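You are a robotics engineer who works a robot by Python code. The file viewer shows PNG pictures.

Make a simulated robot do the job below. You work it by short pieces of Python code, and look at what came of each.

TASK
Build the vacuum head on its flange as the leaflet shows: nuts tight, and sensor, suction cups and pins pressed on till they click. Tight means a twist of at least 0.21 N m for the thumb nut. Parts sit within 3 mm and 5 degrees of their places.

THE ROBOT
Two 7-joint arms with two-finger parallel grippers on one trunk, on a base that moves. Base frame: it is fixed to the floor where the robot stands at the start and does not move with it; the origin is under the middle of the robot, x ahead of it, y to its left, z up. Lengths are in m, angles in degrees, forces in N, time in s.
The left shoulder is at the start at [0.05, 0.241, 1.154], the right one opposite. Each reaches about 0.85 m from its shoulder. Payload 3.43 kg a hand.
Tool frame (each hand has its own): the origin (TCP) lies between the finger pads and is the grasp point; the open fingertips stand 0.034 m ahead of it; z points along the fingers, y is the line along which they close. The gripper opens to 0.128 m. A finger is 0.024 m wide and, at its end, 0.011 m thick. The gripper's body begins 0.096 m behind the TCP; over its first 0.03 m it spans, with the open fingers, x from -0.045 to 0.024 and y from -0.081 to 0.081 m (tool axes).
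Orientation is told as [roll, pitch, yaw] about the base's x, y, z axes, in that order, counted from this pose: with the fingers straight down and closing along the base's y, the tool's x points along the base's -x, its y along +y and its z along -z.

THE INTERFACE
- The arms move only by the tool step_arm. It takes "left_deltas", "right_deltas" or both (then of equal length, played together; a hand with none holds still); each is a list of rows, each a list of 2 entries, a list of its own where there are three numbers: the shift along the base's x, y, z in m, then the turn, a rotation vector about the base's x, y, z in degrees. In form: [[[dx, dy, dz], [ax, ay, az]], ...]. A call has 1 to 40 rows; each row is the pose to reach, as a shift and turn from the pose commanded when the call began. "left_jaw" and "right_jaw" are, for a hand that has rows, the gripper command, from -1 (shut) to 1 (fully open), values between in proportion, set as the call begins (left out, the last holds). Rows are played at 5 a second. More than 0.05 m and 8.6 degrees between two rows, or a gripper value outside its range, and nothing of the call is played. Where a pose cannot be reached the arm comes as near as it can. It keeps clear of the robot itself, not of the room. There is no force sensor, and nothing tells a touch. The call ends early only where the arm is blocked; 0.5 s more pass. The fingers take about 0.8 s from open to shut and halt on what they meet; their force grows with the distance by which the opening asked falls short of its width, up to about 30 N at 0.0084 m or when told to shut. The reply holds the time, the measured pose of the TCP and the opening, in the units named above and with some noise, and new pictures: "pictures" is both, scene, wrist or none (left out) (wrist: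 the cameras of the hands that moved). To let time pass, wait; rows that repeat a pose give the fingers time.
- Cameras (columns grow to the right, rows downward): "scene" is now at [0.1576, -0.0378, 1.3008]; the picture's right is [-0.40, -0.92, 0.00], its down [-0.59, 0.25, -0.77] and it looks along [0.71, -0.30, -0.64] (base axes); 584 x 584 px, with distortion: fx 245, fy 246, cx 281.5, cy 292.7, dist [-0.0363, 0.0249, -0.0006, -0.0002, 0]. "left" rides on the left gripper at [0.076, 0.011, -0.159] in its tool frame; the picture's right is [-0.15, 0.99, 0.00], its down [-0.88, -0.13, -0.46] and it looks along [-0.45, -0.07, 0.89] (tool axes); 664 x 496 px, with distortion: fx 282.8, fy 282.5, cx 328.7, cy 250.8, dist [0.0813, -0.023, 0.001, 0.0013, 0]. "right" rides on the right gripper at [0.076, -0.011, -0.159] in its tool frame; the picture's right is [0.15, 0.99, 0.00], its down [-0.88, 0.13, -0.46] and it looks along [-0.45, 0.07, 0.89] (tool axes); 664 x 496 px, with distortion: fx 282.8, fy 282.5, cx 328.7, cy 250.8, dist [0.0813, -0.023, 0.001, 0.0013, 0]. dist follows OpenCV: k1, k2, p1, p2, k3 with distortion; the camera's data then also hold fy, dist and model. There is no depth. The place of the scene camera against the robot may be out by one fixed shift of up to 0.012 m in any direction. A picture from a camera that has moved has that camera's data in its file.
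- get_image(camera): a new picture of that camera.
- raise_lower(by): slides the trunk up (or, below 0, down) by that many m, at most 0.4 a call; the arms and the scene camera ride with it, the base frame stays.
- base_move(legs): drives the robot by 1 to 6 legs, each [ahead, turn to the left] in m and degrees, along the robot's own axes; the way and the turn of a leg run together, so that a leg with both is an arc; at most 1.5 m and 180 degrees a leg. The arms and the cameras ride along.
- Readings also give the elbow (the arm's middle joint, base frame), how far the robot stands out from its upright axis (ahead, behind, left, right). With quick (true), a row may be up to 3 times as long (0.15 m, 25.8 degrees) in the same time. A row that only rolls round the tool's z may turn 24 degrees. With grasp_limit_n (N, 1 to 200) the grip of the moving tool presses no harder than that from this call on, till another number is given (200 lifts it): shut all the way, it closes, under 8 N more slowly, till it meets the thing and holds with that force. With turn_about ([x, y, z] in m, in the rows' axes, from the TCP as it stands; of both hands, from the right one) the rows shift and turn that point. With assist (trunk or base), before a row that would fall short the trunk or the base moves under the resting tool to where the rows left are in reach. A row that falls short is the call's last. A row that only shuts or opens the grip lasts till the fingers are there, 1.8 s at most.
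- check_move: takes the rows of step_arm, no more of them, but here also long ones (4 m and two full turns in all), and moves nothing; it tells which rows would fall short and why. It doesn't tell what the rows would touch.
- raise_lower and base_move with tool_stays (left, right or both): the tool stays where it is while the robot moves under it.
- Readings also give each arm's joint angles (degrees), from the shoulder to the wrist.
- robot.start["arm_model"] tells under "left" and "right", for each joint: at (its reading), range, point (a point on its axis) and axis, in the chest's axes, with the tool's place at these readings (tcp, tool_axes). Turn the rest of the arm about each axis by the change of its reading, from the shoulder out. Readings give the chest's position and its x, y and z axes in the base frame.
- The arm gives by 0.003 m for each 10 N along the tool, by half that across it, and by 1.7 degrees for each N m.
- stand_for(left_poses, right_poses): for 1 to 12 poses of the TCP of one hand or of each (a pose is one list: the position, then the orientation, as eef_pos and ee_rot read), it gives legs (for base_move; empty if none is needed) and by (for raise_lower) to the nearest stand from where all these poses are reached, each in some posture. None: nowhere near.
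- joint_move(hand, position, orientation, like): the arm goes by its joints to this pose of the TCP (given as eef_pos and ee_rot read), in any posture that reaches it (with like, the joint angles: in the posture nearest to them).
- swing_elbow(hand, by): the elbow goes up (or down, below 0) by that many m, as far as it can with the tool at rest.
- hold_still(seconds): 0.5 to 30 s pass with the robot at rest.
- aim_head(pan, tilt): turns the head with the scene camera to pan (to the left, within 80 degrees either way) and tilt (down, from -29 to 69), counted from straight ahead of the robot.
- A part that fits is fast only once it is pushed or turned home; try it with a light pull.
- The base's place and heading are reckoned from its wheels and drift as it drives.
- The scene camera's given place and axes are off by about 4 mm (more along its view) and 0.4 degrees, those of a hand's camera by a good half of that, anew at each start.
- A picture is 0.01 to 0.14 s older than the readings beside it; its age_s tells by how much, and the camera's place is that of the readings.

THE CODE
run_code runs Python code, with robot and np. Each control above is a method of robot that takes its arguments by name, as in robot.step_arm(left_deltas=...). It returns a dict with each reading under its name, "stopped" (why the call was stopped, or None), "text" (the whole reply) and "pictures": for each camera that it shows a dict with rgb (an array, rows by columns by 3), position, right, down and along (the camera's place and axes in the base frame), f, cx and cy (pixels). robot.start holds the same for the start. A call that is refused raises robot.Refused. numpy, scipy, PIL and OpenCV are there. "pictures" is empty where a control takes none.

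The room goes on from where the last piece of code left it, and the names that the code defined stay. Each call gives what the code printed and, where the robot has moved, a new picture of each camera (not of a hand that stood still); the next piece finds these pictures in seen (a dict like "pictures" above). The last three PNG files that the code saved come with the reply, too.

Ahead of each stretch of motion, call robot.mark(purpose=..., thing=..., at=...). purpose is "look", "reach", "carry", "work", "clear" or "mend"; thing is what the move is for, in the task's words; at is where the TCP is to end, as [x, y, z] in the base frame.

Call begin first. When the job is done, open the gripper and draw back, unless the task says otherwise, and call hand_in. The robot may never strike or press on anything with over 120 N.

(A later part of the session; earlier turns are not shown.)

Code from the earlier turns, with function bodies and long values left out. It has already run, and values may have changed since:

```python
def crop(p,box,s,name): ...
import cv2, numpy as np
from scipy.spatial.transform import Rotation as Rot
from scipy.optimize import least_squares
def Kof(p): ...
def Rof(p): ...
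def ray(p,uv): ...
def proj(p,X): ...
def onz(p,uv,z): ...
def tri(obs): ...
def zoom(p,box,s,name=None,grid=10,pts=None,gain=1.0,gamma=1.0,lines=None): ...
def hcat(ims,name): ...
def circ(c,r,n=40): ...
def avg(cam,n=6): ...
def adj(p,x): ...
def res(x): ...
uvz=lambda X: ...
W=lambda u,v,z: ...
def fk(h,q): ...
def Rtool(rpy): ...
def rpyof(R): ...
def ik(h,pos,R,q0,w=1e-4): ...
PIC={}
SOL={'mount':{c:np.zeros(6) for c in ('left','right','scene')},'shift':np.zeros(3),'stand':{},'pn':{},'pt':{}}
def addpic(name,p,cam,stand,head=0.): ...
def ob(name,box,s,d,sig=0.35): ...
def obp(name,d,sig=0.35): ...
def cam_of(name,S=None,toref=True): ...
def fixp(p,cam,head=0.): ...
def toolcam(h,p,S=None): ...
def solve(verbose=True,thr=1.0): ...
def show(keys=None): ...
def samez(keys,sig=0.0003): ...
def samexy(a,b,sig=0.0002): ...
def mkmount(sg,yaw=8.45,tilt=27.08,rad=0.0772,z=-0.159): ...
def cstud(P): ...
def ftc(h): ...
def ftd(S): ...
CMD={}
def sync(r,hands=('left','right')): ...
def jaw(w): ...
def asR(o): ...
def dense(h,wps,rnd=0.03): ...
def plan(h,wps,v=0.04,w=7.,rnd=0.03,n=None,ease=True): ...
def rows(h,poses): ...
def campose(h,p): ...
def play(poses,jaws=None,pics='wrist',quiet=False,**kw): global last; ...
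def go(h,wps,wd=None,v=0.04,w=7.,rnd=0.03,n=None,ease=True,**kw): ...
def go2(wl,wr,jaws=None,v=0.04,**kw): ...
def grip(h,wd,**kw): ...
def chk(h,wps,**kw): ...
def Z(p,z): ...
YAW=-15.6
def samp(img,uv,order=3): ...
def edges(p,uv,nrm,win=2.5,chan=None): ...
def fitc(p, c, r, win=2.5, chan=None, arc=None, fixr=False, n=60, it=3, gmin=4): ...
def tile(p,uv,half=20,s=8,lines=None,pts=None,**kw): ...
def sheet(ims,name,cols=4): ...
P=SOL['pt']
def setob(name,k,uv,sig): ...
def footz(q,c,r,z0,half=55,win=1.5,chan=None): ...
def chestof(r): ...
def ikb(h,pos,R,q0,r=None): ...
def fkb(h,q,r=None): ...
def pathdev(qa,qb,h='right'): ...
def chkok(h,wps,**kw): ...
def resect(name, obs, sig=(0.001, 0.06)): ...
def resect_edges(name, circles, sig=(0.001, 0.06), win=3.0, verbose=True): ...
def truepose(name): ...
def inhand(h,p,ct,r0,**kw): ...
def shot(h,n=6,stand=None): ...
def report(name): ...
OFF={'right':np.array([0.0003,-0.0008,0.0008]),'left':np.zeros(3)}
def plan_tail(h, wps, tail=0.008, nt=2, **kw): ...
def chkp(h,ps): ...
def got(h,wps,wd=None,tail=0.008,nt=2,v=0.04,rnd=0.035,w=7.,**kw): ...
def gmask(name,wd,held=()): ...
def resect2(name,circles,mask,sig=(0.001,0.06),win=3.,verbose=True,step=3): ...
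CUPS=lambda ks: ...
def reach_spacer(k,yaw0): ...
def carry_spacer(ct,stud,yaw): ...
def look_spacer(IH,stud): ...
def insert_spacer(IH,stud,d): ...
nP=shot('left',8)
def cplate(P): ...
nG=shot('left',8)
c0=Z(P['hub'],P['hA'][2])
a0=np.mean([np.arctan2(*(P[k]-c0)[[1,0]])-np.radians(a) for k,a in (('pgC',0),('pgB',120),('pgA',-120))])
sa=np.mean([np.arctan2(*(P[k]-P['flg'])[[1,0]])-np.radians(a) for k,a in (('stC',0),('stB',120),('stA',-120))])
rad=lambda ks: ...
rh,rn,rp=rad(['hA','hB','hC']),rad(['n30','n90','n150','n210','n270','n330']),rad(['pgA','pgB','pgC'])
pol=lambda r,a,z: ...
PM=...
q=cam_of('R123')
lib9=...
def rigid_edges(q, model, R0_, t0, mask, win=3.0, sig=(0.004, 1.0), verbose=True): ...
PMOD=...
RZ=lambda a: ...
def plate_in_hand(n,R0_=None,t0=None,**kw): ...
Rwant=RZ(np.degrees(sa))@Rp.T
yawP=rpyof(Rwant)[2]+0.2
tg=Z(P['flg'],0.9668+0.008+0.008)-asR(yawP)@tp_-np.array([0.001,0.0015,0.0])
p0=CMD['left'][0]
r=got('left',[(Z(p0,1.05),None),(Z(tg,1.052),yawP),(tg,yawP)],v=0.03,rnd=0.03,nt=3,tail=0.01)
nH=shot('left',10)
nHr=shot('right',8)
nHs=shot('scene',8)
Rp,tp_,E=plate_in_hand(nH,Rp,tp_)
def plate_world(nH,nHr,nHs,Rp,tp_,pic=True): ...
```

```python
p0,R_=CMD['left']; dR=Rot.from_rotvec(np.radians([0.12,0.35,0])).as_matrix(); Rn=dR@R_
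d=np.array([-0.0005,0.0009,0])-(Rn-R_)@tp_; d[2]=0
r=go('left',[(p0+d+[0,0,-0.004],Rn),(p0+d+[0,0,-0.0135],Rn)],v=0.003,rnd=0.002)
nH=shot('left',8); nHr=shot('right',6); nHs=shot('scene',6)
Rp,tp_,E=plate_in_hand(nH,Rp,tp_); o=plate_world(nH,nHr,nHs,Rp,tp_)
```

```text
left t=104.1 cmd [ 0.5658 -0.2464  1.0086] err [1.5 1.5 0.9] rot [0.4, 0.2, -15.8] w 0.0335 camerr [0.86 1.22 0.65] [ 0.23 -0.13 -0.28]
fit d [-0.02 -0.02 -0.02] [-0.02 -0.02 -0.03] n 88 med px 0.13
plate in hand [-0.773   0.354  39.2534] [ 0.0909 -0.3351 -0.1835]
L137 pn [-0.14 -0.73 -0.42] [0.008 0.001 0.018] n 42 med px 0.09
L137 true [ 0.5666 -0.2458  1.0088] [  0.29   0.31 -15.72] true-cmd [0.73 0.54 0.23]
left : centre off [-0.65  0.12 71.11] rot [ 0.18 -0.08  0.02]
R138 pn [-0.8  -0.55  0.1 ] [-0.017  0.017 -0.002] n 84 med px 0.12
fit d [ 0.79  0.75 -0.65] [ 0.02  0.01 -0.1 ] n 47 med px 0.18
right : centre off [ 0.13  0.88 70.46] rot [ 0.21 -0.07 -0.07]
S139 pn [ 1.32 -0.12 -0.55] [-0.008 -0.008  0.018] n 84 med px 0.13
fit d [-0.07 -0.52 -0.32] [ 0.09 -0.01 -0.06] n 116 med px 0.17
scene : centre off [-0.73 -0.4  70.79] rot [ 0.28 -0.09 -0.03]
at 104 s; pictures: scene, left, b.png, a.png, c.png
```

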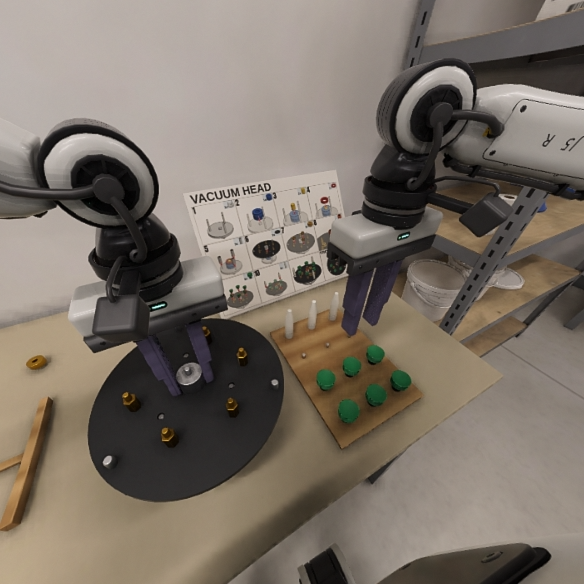

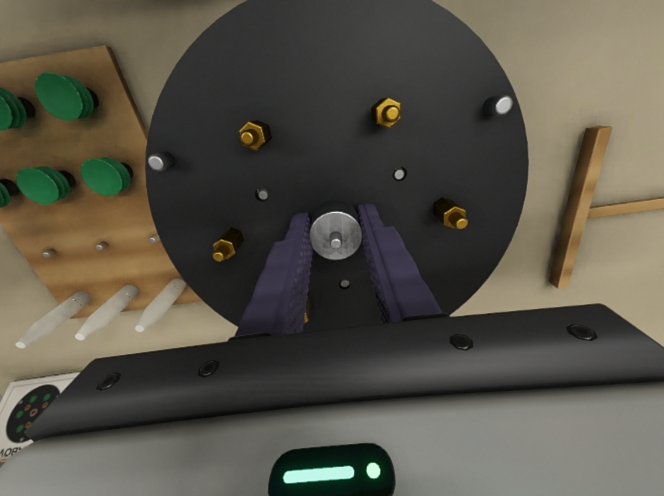

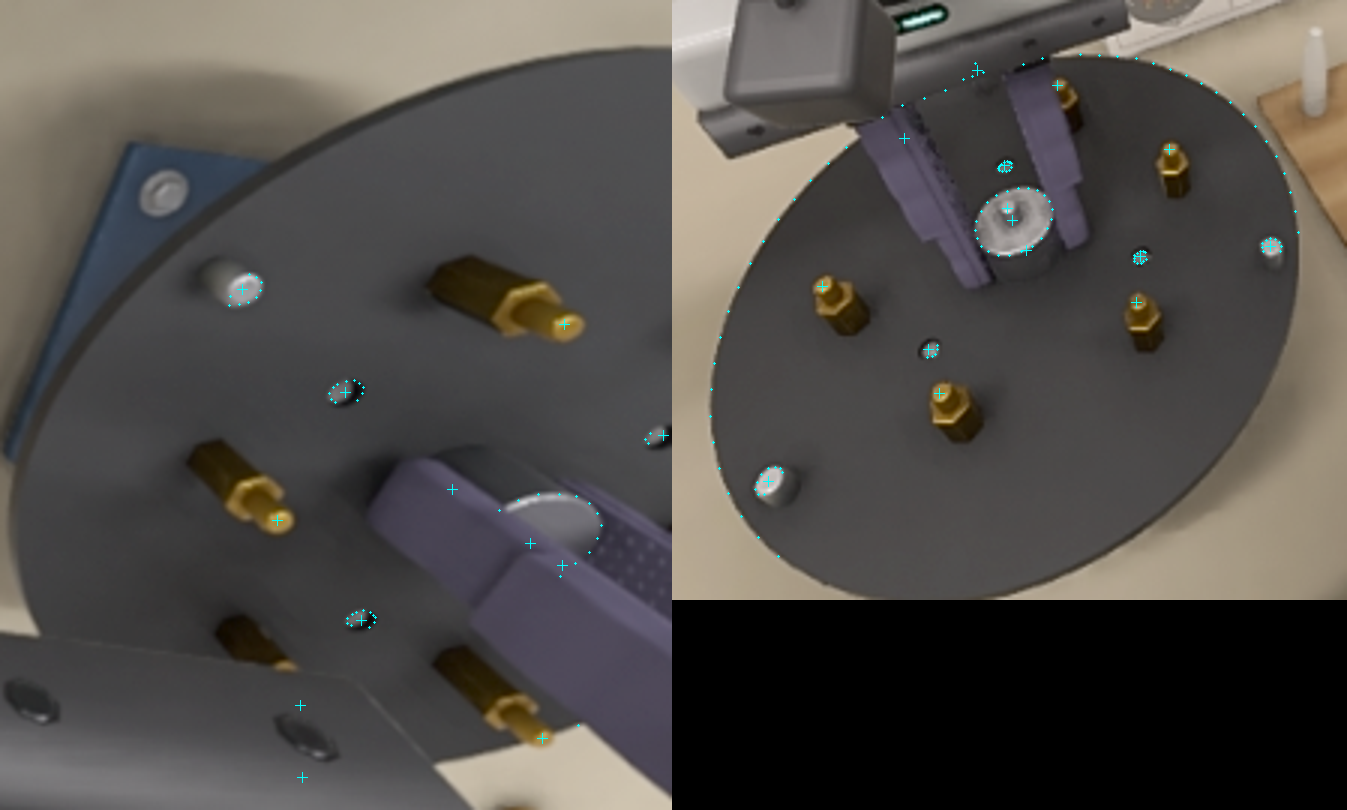

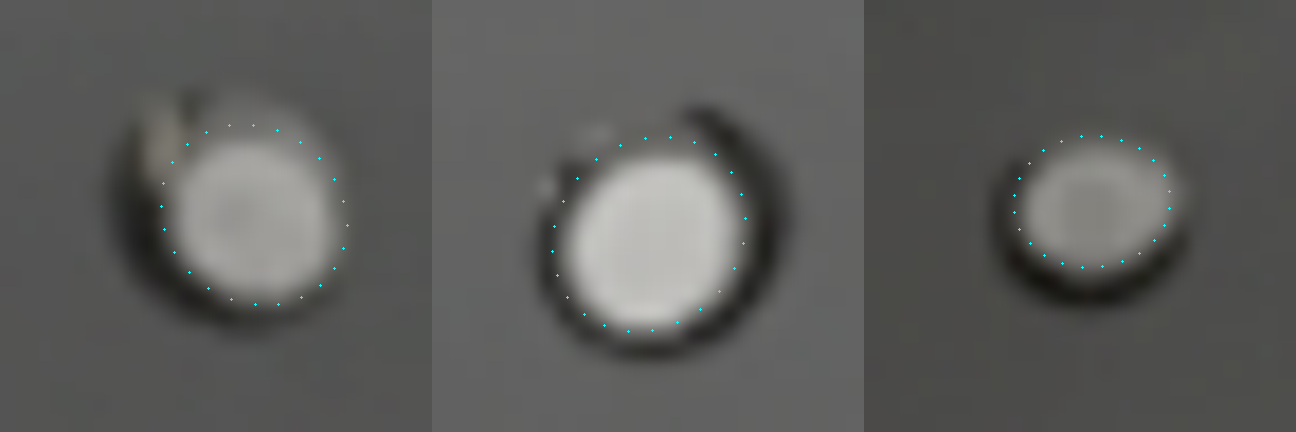

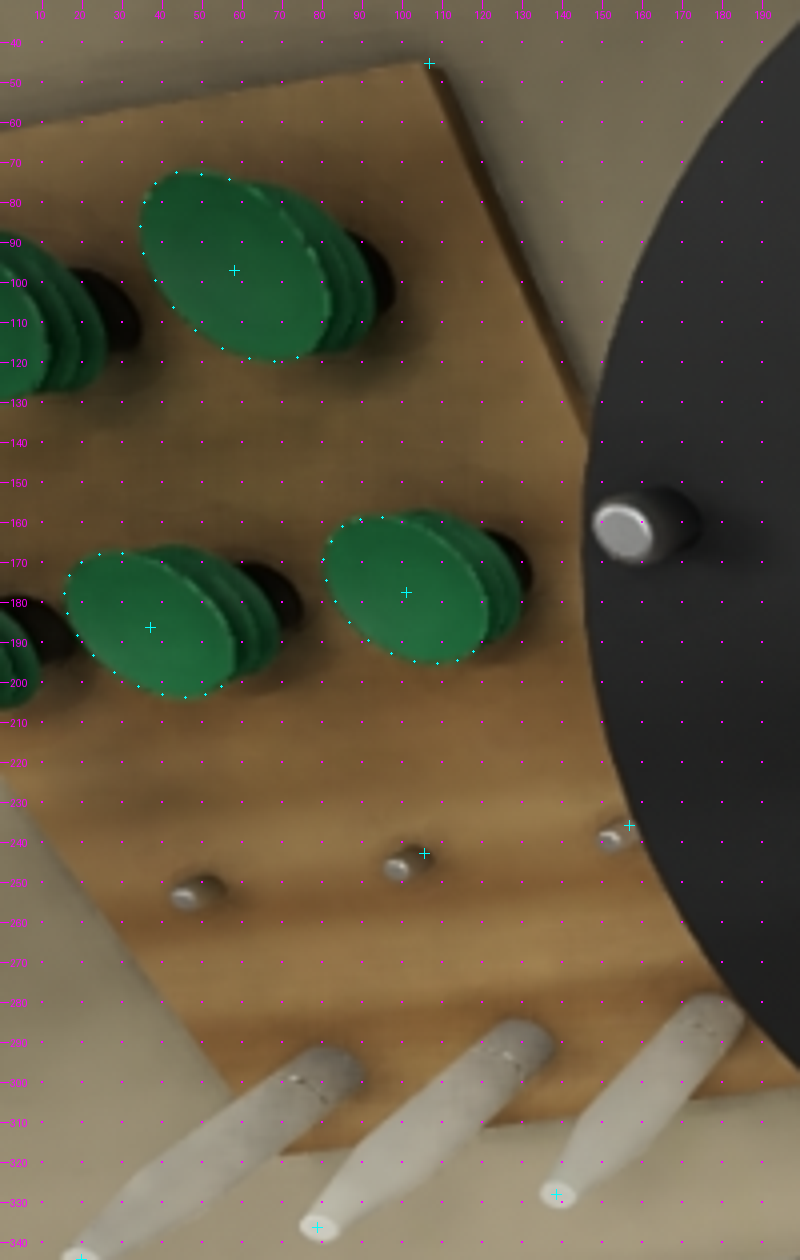

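```python
p0,R_=CMD['left']
r=go('left',[(p0+[0.0003,0,-0.019],None)],v=0.005)
nH=shot('left',8); nHr=shot('right',6); nHs=shot('scene',6)
Rp,tp_,E=plate_in_hand(nH,Rp,tp_); o=plate_world(nH,nHr,nHs,Rp,tp_,pic=False)
```

```text
left t=105.5 cmd [ 0.5661 -0.2464  0.9896] err [0.1 0.4 0.6] rot [0.5, 0.3, -15.7] w 0.0335 camerr [0.22 0.87 1.92] [ 0.37 -0.24 -0.22]
fit d [-0.05  0.07 -0.01] [ 0.04  0.01 -0.03] n 94 med px 0.15
plate in hand [-0.8224  0.4217 39.2417] [ 0.1271 -0.3223 -0.2099]
L140 pn [ 0.48 -1.19 -0.54] [-0.001  0.006  0.018] n 35 med px 0.12
L140 true [ 0.5668 -0.2467  0.991 ] [  0.44   0.24 -15.66] true-cmd [ 0.68 -0.3   1.38]
left : centre off [-0.26 -0.57 53.28] rot [ 0.28 -0.16  0.11]
R141 pn [-0.88 -0.49  0.23] [-0.016  0.022  0.017] n 84 med px 0.17
fit d [ 0.44  0.59 -0.33] [-0.04  0.01 -0.09] n 60 med px 0.32
right : centre off [ 0.18  0.02 52.94] rot [ 0.23 -0.15  0.02]
S142 pn [ 1.4   0.08 -0.38] [-0.007 -0.011  0.021] n 84 med px 0.13
fit d [ 0.05 -0.26 -0.49] [ 0.06 -0.   -0.04] n 120 med px 0.18
scene : centre off [-0.21 -0.83 52.78] rot [ 0.33 -0.17  0.07]
at 106 s; pictures: scene, left
```

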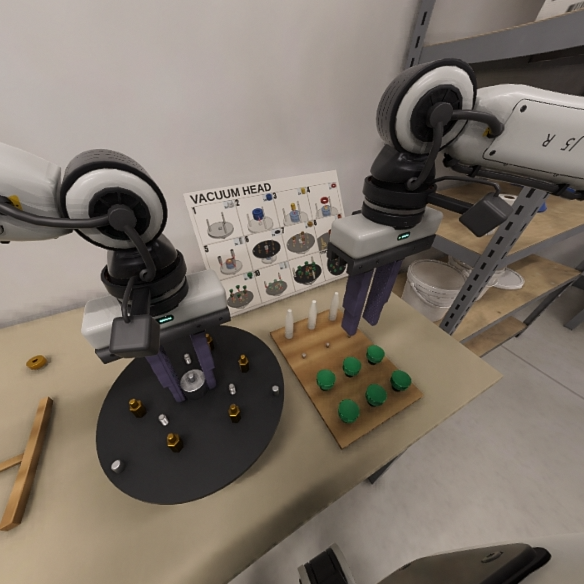

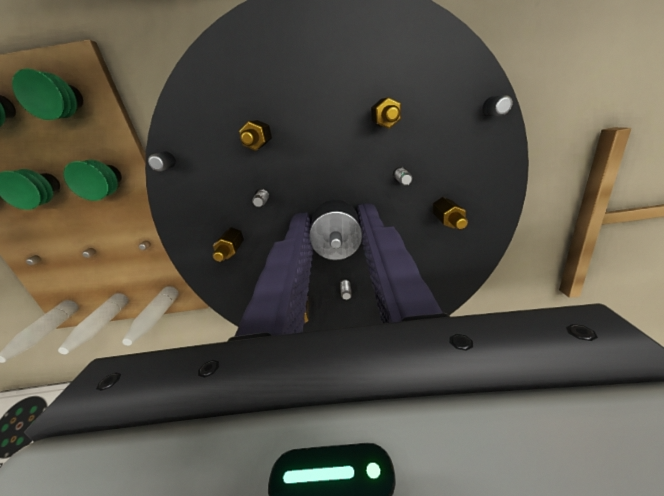

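```python
p0,R_=CMD['left']
robot.mark(purpose='clear',thing='black plate',at=list(Z(p0,1.045)))
r=grip('left',0.05,pics='none')
r=go('left',[(Z(p0,1.045),YAW)],v=0.025)
nA=shot('left',8); nAr=shot('right',8); nAs=shot('scene',8)
robot.mark(purpose='reach',thing='thumb nut (turn the base to reach the far nuts)',at=list(Z(p0,1.045)))
r=robot.base_move(legs=[[0,-21]],tool_stays='left'); last=r; print(r['text'])
r2=robot.aim_head(pan=20,tilt=48); print(r2['head pan, tilt'])
```

```text
left t=106.3 cmd [ 0.5661 -0.2464  0.9896] err [-1.2  0.3  1.8] rot [0.0, 0.4, -15.7] w 0.0499
left t=107.8 cmd [ 0.5661 -0.2464  1.045 ] err [-1.2  0.5 -0.3] rot [0.2, -0.1, -15.7] w 0.0499 camerr [-1.47  0.72 -0.26] [ 0.04 -0.13 -0.17]
time: 111.5
left_eef_pos: [0.5665, -0.2413, 1.0442]
left_ee_rot: [0.2, 0.3, -15.0]
left_gripper_width: 0.0499
left_joint angles: [131.2, 39.1, -111.3, 119.0, -59.3, 81.7, -83.3]
left_elbow: [0.6615, 0.0397, 1.3159]
right_eef_pos: [0.3128, -0.5443, 1.039]
right_ee_rot: [0.1, 0.1, -36.1]
right_gripper_width: 0.032
right_joint angles: [109.2, 60.9, -87.5, 122.0, -71.4, 101.2, -121.1]
right_elbow: [0.0354, -0.6422, 1.2093]
trunk travel left (down, up): [-0.325, 0.076]
robot x, y, heading: [0.2026, -0.1275, -40.4]
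stands out: [0.405, 0.28, 0.489, 0.563]
chest position: [0.2033, -0.1238, 1.1545]
chest axes: [[0.7622, -0.6474, -0.0002], [0.6474, 0.7622, 0.0], [0.0001, -0.0001, 1.0]]
head pan, tilt: [-23.3, 39.7]
[19.9, 48.1]
at 113 s; pictures: scene, right, left
```

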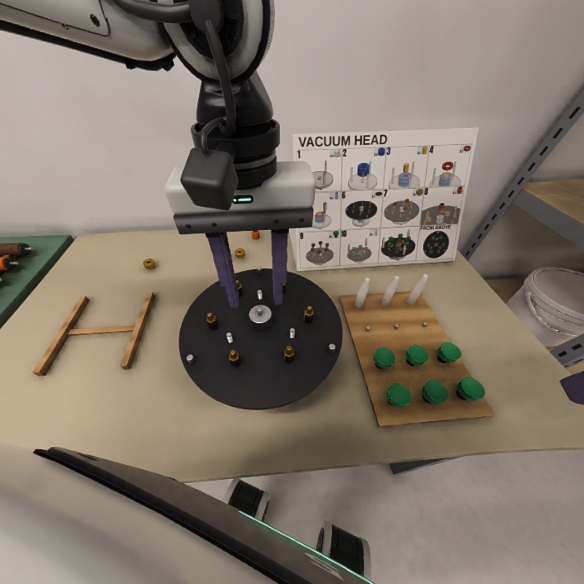

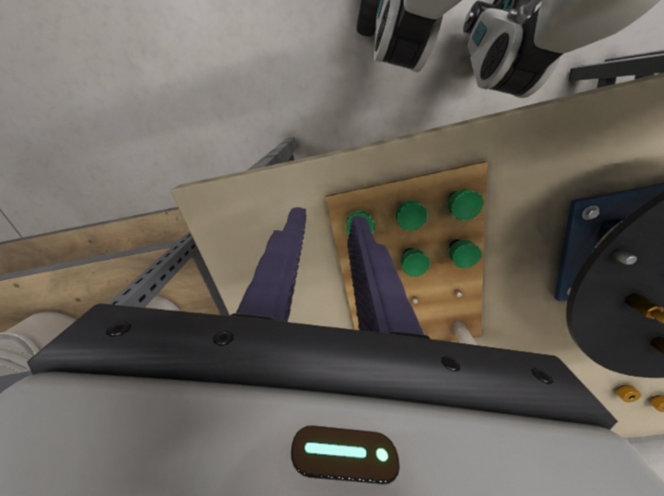

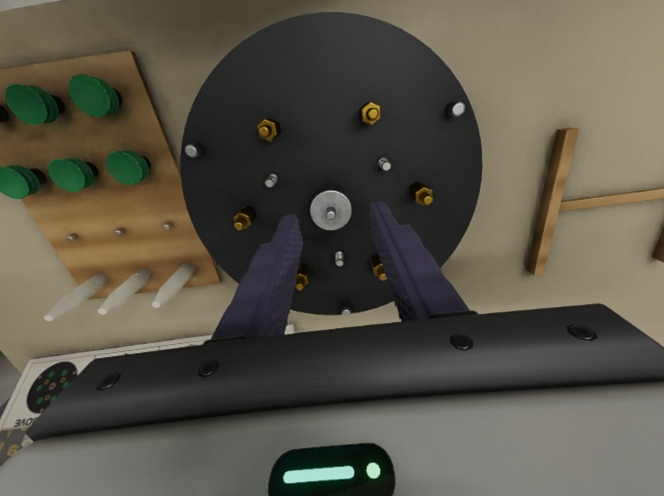

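```python
PMOD2=[(PM['c'],0.1302,None,None),(PM['hub'],0.0171,None,None)]+[(PM[k],0.0042,(0,120),None) for k in ('pgA','pgB','pgC')]
STUDS=lambda ks='ABC':[(P['st'+k],0.0033,(0,130),None) for k in ks]
M=gmask(nA,0.05); E=resect2(nA,CUPS([1,2,4,5,6])+STUDS()*2,M); report(nA)
Rw,tw,E=rigid_edges(cam_of(nA),PMOD2,RZ(np.degrees(sa)),P['flg']+[0,0,0.053],M,sig=(0.001,0.2)); print('plate',tw,(tw-P['flg'])*1e3,np.degrees(Rot.from_matrix(Rw).as_rotvec()))
PLyaw=np.degrees(Rot.from_matrix(Rw).as_rotvec())[2]; PLc=tw.copy()
nB=shot('left',8,stand=2); nBr=shot('right',8,stand=2); nBs=shot('scene',8,stand=2)
q=cam_of(nB); zoom(q,(0,0,500,340),2.6,'a.png',pts=proj(q,[P[k] for k in P if k[:3] in('pin','cup','boa')]+[P['st'+k] for k in 'ABC']+list(np.array(list(PM.values()))@Rw.T+tw)),grid=20)
q=cam_of(nBs); zoom(q,(130,215,290,285),8,'b.png',pts=proj(q,[P[k] for k in ('nut1','nut2','nut3','sens')]))
q=cam_of(nBr); zoom(q,(600,370,664,425),12,'c.png',pts=proj(q,[P[k] for k in ('nut1','nut2','nut3','sens')]))
```

```text
L143 pn [ 1.17 -0.4  -0.06] [-0.077  0.013  0.14 ] n 165 med px 0.2
L143 true [ 0.5659 -0.2461  1.0447] [ -0.    -0.12 -15.63] true-cmd [-0.27  0.29 -0.3 ]
fit d [-0.47 -0.49 -1.14] [-0.12 -0.15  0.07] n 103 med px 0.13
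plate [ 0.5674 -0.2461  0.9503] [-0.4668 -0.486  51.858 ] [ -0.0949  -0.1639 -15.4904]
at 113 s; pictures: a.png, b.png, c.png
```

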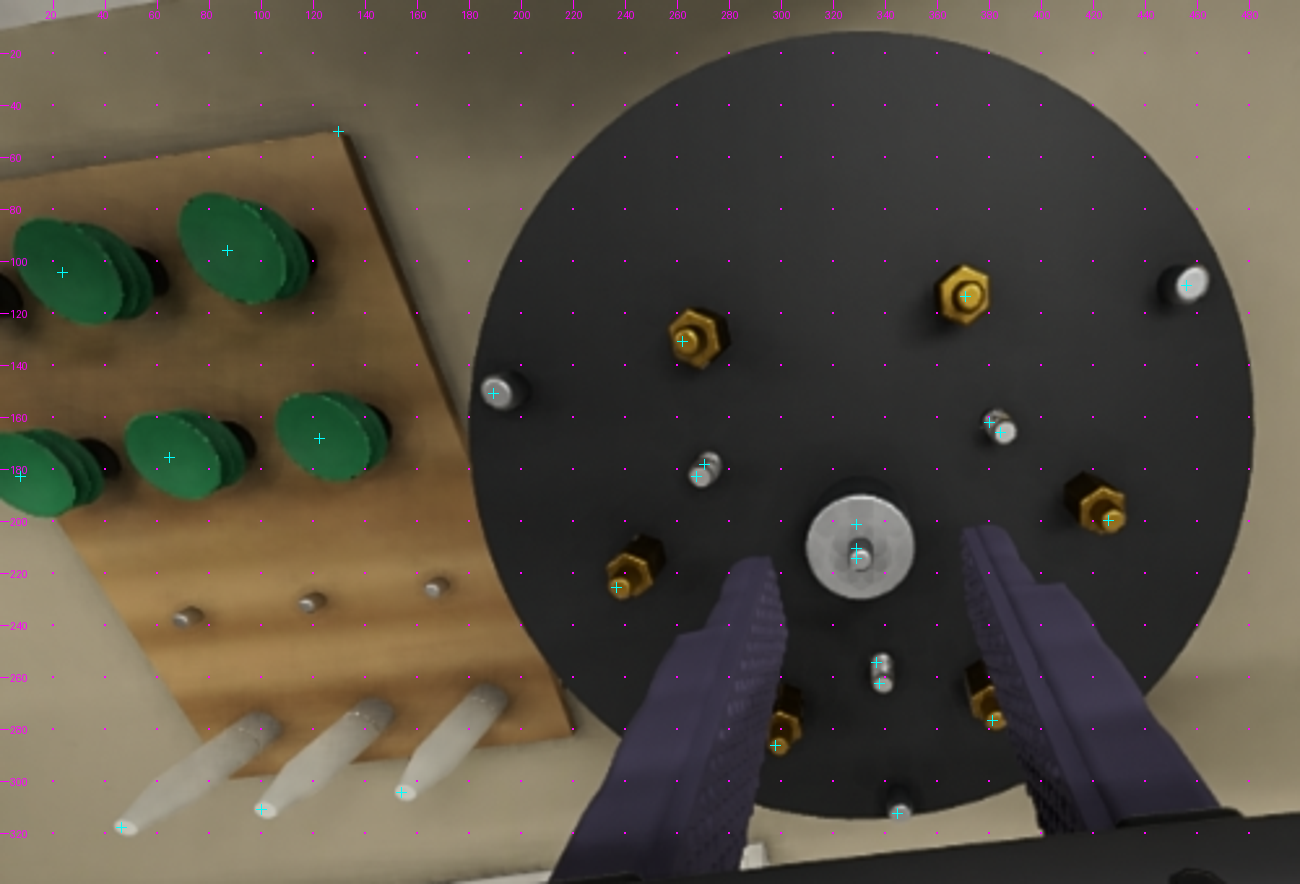

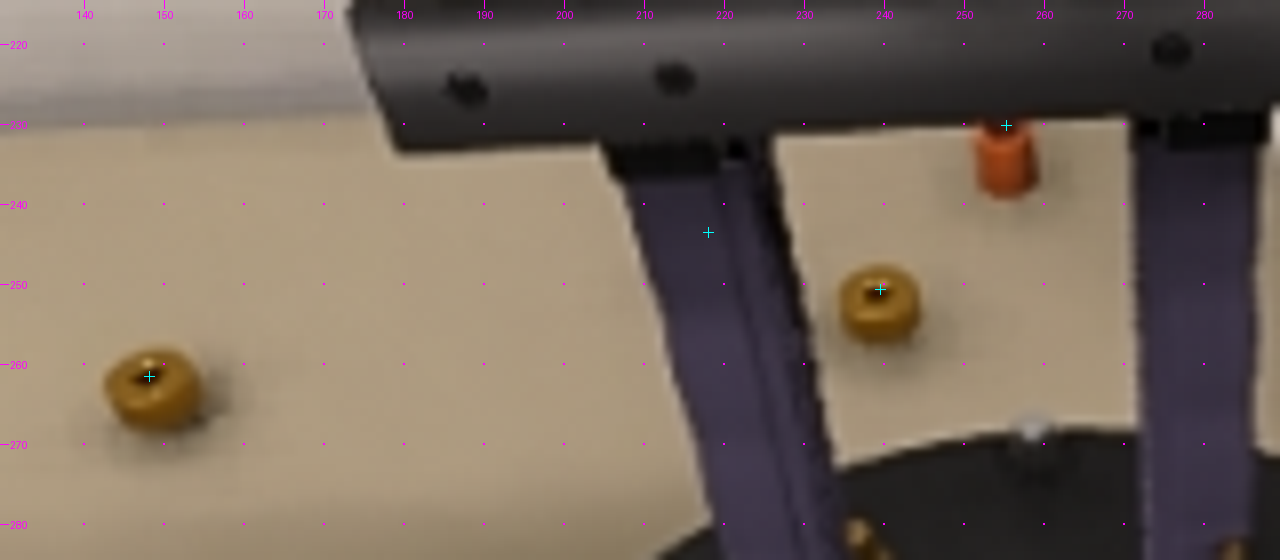

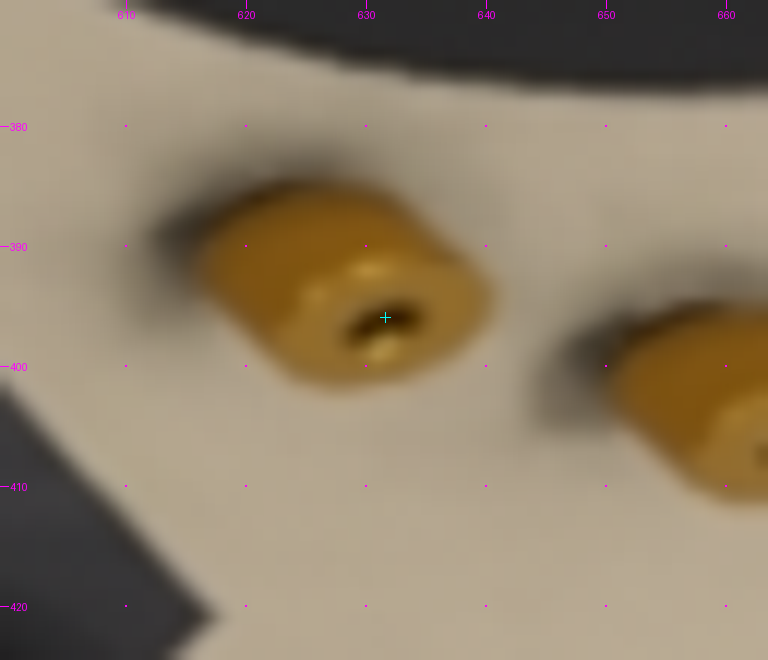

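```python
PLc=np.array([0.5675,-0.2460,0.9507]); PLR=RZ(-15.52)
Q={k:PLR@v+PLc for k,v in PM.items()}
PLATE=[(Q['c'],0.1302,None,None),(Q['hub'],0.0171,None,None)]+[(Q[k],0.0042,(0,120),None) for k in ('pgA','pgB','pgC')]*2
def rimarc(n):
    return PLATE
E=resect2(nB,PLATE+STUDS()+CUPS([1,2,4,5]),gmask(nB,0.05),sig=(0.003,0.2)); tpB,tRB=report(nB)
E=resect2(nBr,CUPS([1,2,4,5])+PLATE[:1],gmask(nBr,0.032),sig=(0.003,0.2)); tpr,tRr=report(nBr)
cl=campose('left',PIC[nB]['p']); print(cl[0],rpyof(cl[1]),r['left_eef_pos'],r['left_ee_rot'])
CMD['left']=(0.5*(cl[0]+np.array(r['left_eef_pos'])),asR(-15.0)); cr=campose('right',PIC[nBr]['p']); CMD['right']=(0.5*(cr[0]+np.array(r['right_eef_pos'])),asR(-36.1))
OFF['left']=tpB-CMD['left'][0]; print('OFF',OFF['left'])
SOL['stand'][2]=np.zeros(3)
N1=P['nut1']; tg=Z(N1,0.893)-OFF['left']; p0=CMD['left'][0]
robot.mark(purpose='reach',thing='thumb nut',at=list(Z(tg,0.8875)))
r=got('left',[(p0+0.5*(Z(tg,1.03)-p0),35),(Z(tg,0.99),85),(tg,95)],wd=0.048,rnd=0.06,w=8); print(r['left_joint angles'])
n=shot('left',8); tp,tR=report(n); q=cam_of(n); f=fitc(q,N1,0.014,win=4,arc=(0,120)); f2=fitc(q,f['c'],0.0048,win=2); print(f['c'],f['r'],f2['c'],f2['r'],tR.T@(f['c']-tp),'foot',footz(q,f['c'],f['r'],0.8525,win=3)[0])
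zoom(q,(285,180,385,270),9,'a.png',lines=[f['E'],f2['E']])
```

```text
L146 pn [ 0.36 -0.98  0.22] [-0.014  0.171 -0.029] n 317 med px 0.13
L146 true [ 0.5669 -0.2431  1.0447] [  0.15   0.3  -15.08] true-cmd [ 0.72  3.28 -0.3 ]
R147 pn [-0.87  2.17 -0.85] [-0.047 -0.    -0.086] n 90 med px 0.1
R147 true [ 0.3138 -0.545   1.0382] [  0.08  -0.01 -36.26] true-cmd [-141.22  -64.98   -1.82]
[ 0.567  -0.242   1.0447] [  0.2057   0.1342 -15.055 ] [0.5665, -0.2413, 1.0442] [0.2, 0.3, -15.0]
OFF [ 0.0001 -0.0014  0.0003]
left t=117.0 cmd [ 0.9056 -0.0389  0.8927] err [ 0.3 -0.3  0.1] rot [0.3, -0.1, 95.1] w 0.0476 camerr [0.61 0.96 1.71] [0.13 0.25 0.05]
[108.4, 65.9, -122.2, 72.6, -78.0, 78.0, -41.3]
L149 true [ 0.9062 -0.038   0.8945] [ 0.24 -0.15 95.05] true-cmd [0.61 0.96 1.71]
[ 0.9049 -0.0383  0.8684] 0.012911147618933111 [ 0.9048 -0.0383  0.8684] 0.005107994468201239 [0.0003 0.0012 0.026 ] foot 0.8482562460726364
at 117 s; pictures: scene, left, a.png
```

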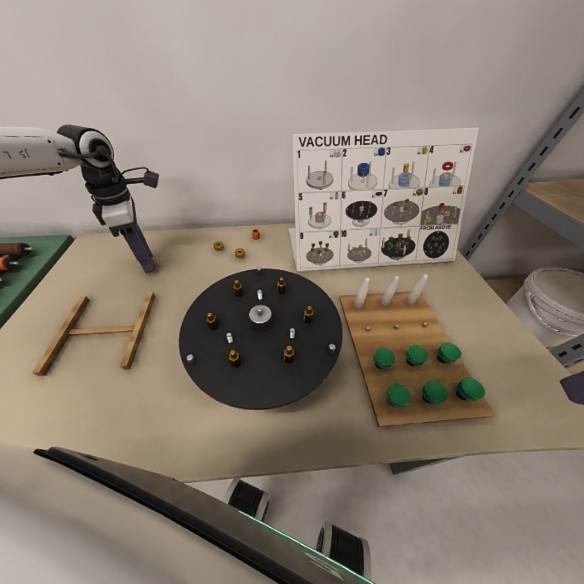

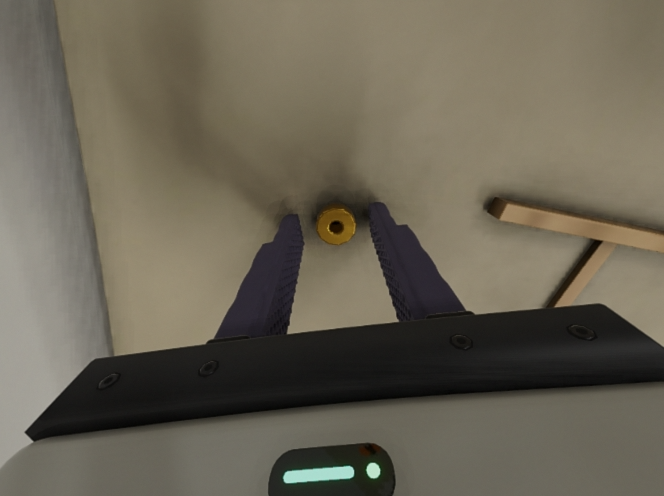

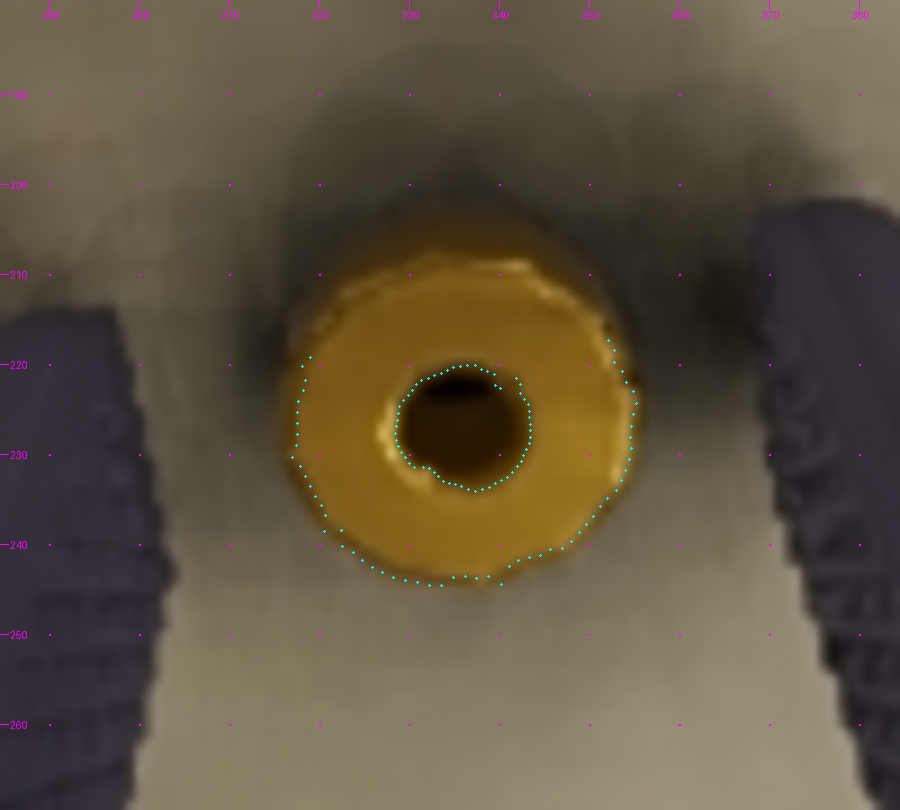

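```python
nN=n
d=Z(f2['c'],0.8900)-tp; p0,R_=CMD['left']
r=play({'left':[(p0+d*0.7,R_),(p0+d,R_)]},pics='none')
r=grip('left',0.0,grasp_limit_n=200)
n=shot('left',6); f,q=inhand('left',PIC[n]['p'],[0,0.0003,0.0216],0.005,win=2.5); f1,q=inhand('left',PIC[n]['p'],f['c'],0.013,win=2,arc=[(0,50),(180,50)]); print(f['c'],f['r'],f1['c'],f1['r'])
assert 0.024<r['left_gripper_width']<0.031
IH=f['c'].copy(); yaw=215
tg=Z(P['stB'],0.9668+0.008+0.036)-asR(yaw)@np.array([IH[0],IH[1],0])-OFF['left']-[0,0,0.001]; p0=CMD['left'][0]
robot.mark(purpose='carry',thing='thumb nut',at=list(Z(tg,0.995)))
r=got('left',[(Z(p0,1.0),105),(Z(0.5*(p0+tg),1.04),160),(Z(tg,1.04),yaw-8),(tg,yaw)],rnd=0.05,w=8.2); print(r['left_joint angles'],r["left joints allow a turn about the tool's z of"] if "left joints allow a turn about the tool's z of" in r else '')
def look_nut(IH,stud,pic=True,others='ABC'):
    n=shot('left',8); E=resect2(n,PLATE+STUDS([k for k in others if k!=stud[-1]]),gmask(n,0.028,[(IH,0.015,0.036)]),sig=(0.002,0.15)); tp,tR=report(n)
    f,q=inhand('left',PIC[n]['p'],IH,0.005,win=2); f1,q=inhand('left',PIC[n]['p'],IH,0.013,win=2,arc=[(0,50),(180,50)]); print('hole',f['c'],f['r'],'outer',f1['c'],f1['r'])
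    q=cam_of(n); b=tp+tR@Z(IH,0.036); print('off',(P[stud]-b)*1e3)
    if pic: zoom(q,(275,170,395,280),8,'a.png',pts=proj(q,[P[stud],Z(P[stud],PLc[2])]),lines=[f['E'],f1['E'],proj(q,circ(P[stud],0.0036,16))],gamma=.8)
    return P[stud]-b,n
d,n=look_nut(IH,'stB')
```

```text
left t=117.9 cmd [ 0.9041 -0.0393  0.8883] err [0.3 0.9 0.1] rot [0.2, 0.0, 95.0] w 0.0476
left t=118.8 cmd [ 0.9041 -0.0393  0.8883] err [0.3 0.9 0.1] rot [0.2, 0.0, 95.0] w 0.0258 camerr [0.02 1.18 1.38] [0.06 0.18 0.06]
[-0.0003  0.0007  0.0216] 0.0051221160625134505 [0.0002 0.0002 0.0216] 0.013766734496252682
left t=123.6 cmd [ 0.554  -0.19    1.0095] err [-1.1 -1.7  0.4] rot [0.1, 0.1, -145.2] w 0.0258 camerr [-0.32 -2.23  0.91] [ 0.01 -0.12 -0.05]
[136.1, 45.8, -119.3, 132.0, -62.5, 75.5, 149.6] [330.0, -40.0]
L151 pn [-0.43 -0.13 -0.53] [ 0.113 -0.039  0.016] n 163 med px 0.16
L151 true [ 0.5533 -0.1921  1.0098] [  -0.01    0.2  -145.04] true-cmd [-0.63 -2.07  0.27]
hole [-0.0002  0.0001  0.0216] 0.005063766554570569 outer [0.0003 0.0007 0.0216] 0.013556520973952225
off [ 0.6566  0.5729 -6.9576]
at 124 s; pictures: scene, left, a.png
```

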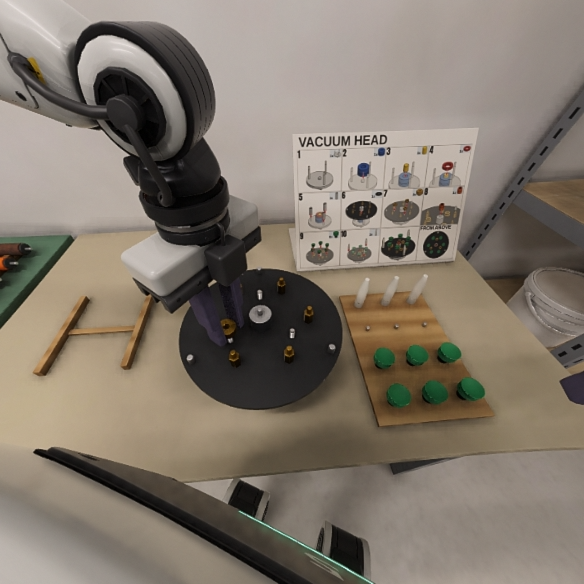

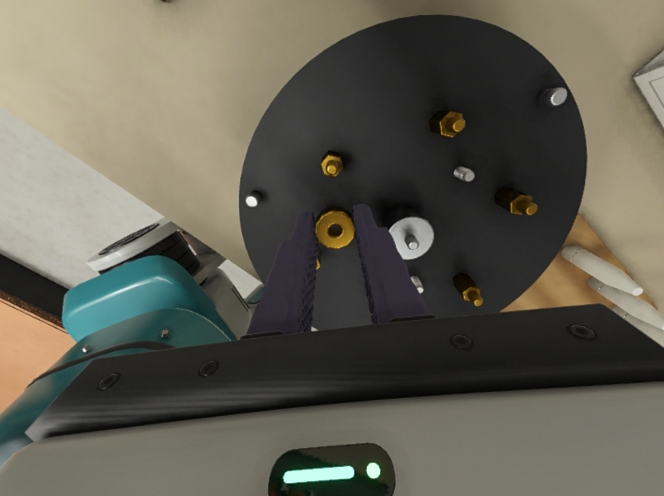

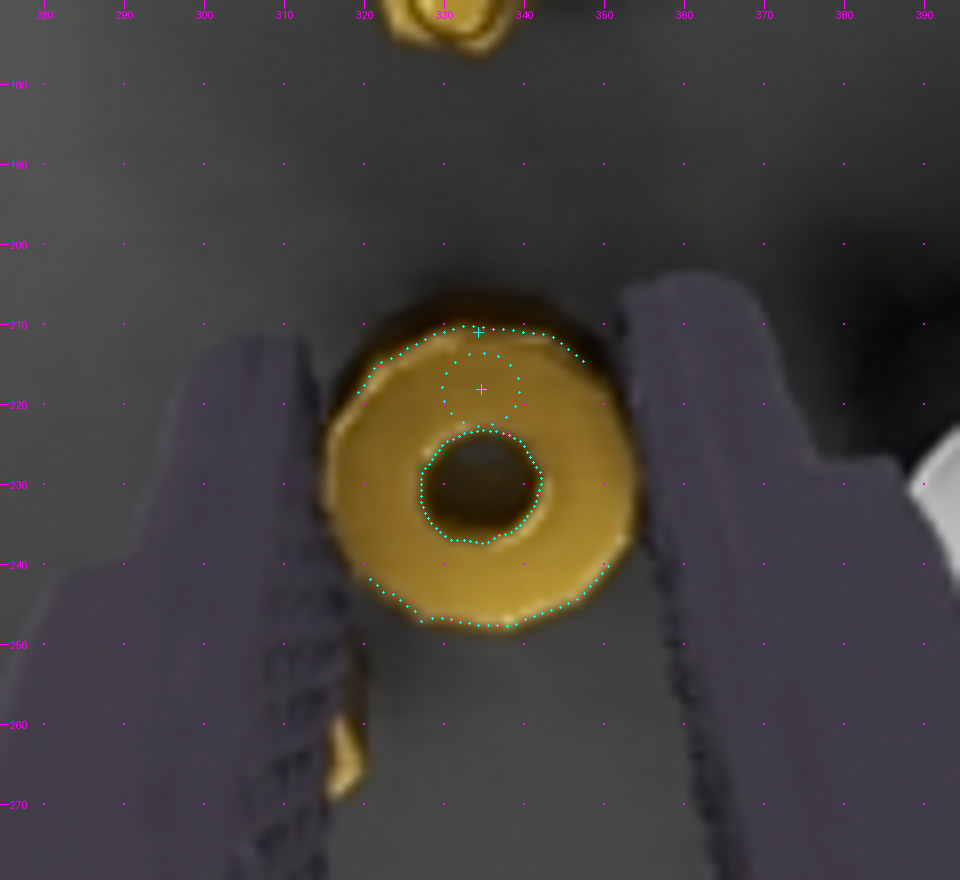

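```python
IH=np.array([0.0,0.0003,0.0216])
p0=CMD['left'][0]; dd=np.array([0.00064,0.0001,0])
r=go('left',[(p0+dd+[0,0,-0.003],None),(p0+dd+[0,0,-0.0115],None)],v=0.003,rnd=0.002)
d,n=look_nut(IH,'stB')
```

```text
left t=124.9 cmd [ 0.5546 -0.1899  0.998 ] err [-0.8 -1.5  0.4] rot [0.3, 0.0, -145.1] w 0.0258 camerr [-0.08 -2.21  1.64] [-0.16 -0.1  -0.12]
L152 pn [-0.62  0.76 -0.62] [ 0.075 -0.027  0.055] n 159 med px 0.16
L152 true [ 0.554  -0.1912  0.999 ] [   0.14    0.05 -145.07] true-cmd [-0.59 -1.3   0.94]
hole [-0.0002  0.0001  0.0216] 0.005058980397451312 outer [0.0003 0.0007 0.0216] 0.013529730182274212
off [-0.0422 -0.6905  3.8652]
at 125 s; pictures: scene, left, a.png
```

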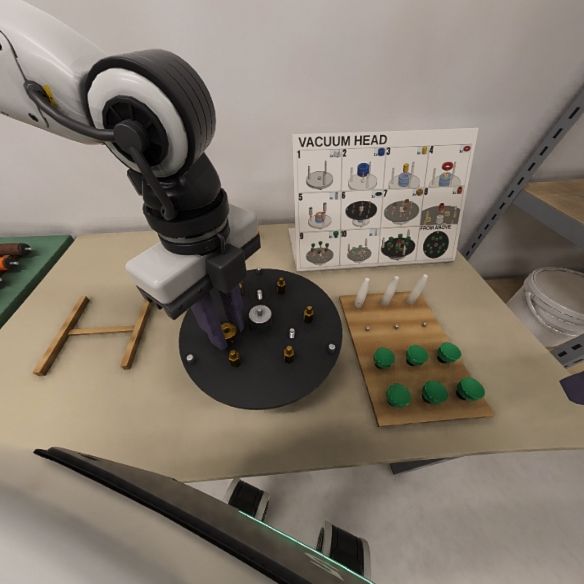

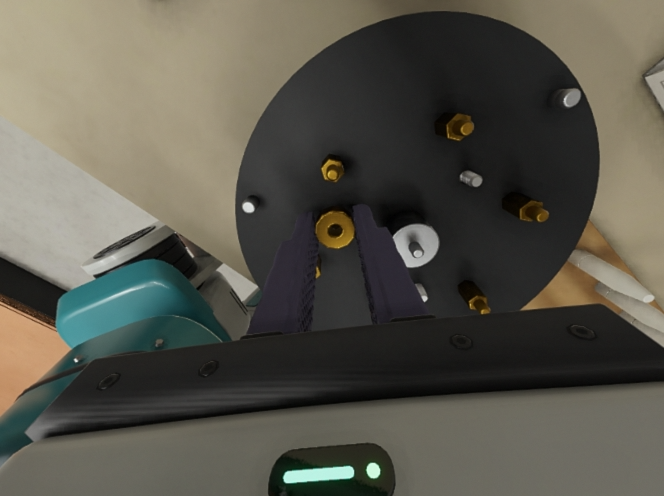

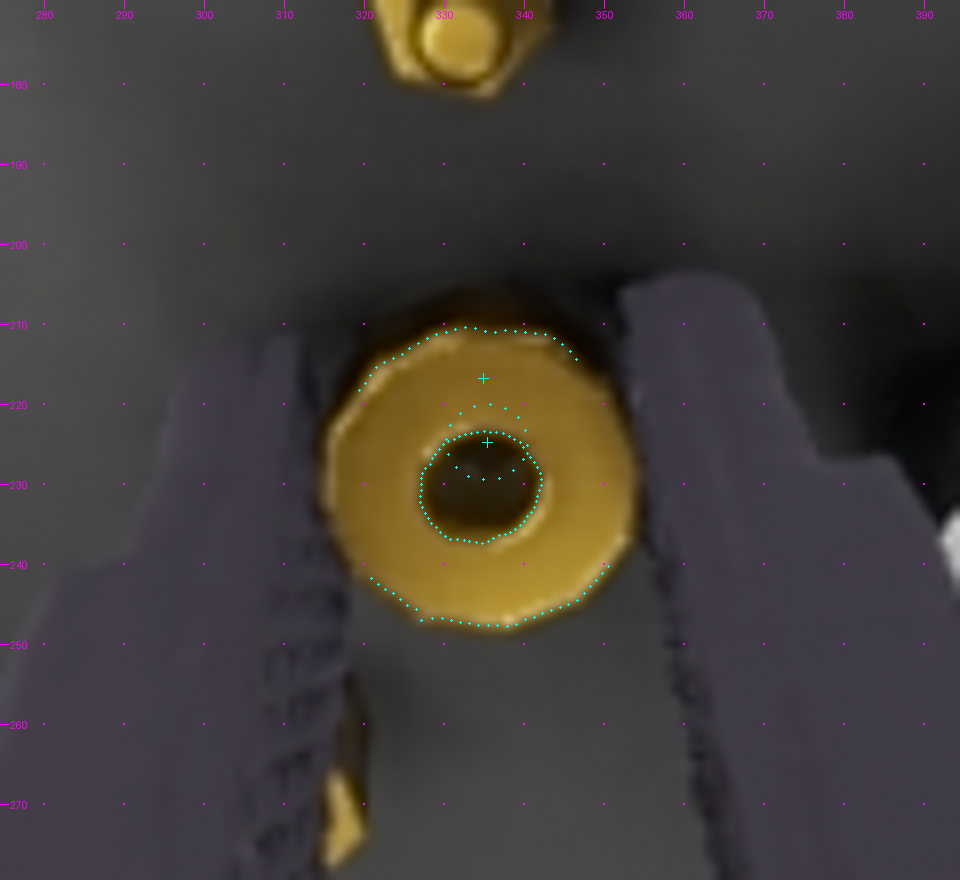

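```python
p0=CMD['left'][0]
r=go('left',[(p0+[0,-0.0004,-0.005],None)],v=0.003)
d,n=look_nut(IH,'stB')
```

```text
left t=126.3 cmd [ 0.5546 -0.1903  0.993 ] err [-0.3 -1.   0.2] rot [0.0, 0.0, -145.1] w 0.0258 camerr [-0.84 -1.08  0.25] [-0.03 -0.11 -0.1 ]
L153 pn [-0.17 -0.7  -0.28] [ 0.116 -0.041  0.221] n 160 med px 0.16
L153 true [ 0.5539 -0.192   0.9929] [   0.01    0.17 -144.88] true-cmd [-0.75 -1.72 -0.14]
hole [-0.0004 -0.0001  0.0216] 0.004915014744969533 outer [0.0003 0.0007 0.0216] 0.013542165887855123
off [0.0969 0.0154 9.9526]
at 126 s; pictures: scene, left, a.png
```

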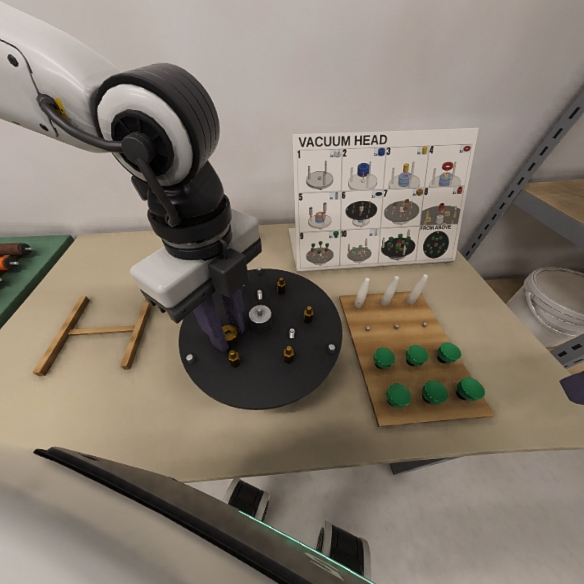

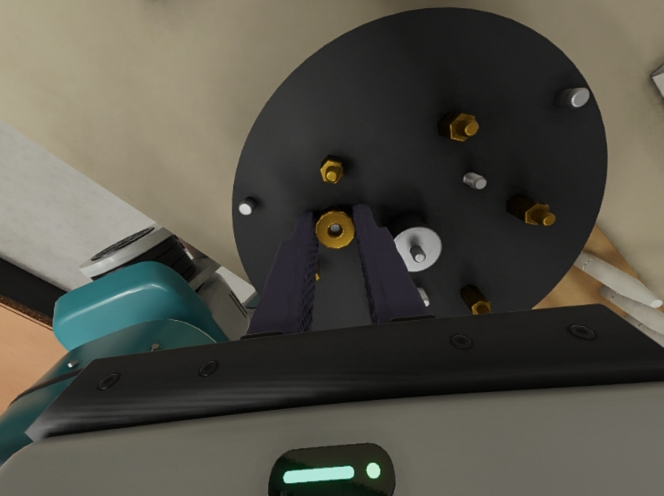

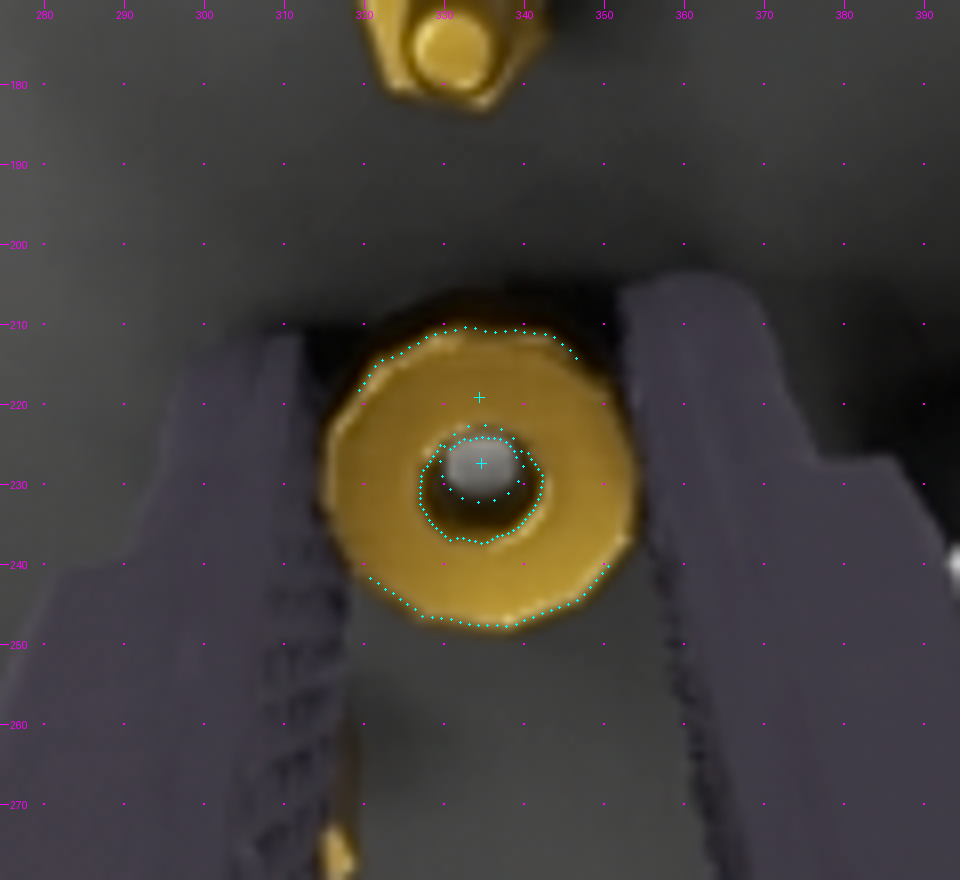

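```python
p0=CMD['left'][0]
r=go('left',[(p0+[0,0,-0.0045],None)],v=0.003)
d,n=look_nut(IH,'stB')
```

```text
left t=127.2 cmd [ 0.5546 -0.1903  0.9885] err [-0.3 -1.   4.7] rot [0.0, 0.0, -145.1] w 0.0258 camerr [-0.91 -1.02  4.71] [-0.04 -0.15 -0.09]
L154 pn [-0.1  -0.79 -0.29] [ 0.137 -0.028  0.247] n 160 med px 0.15
L154 true [ 0.5538 -0.192   0.9928] [   0.02    0.2  -144.85] true-cmd [-0.78 -1.72  4.3 ]
hole [-0.0004 -0.0001  0.0216] 0.004918083258444588 outer [0.0003 0.0007 0.0216] 0.013541884990888367
off [ 0.1104  0.0124 10.0104]
at 127 s; pictures: scene, a.png
```

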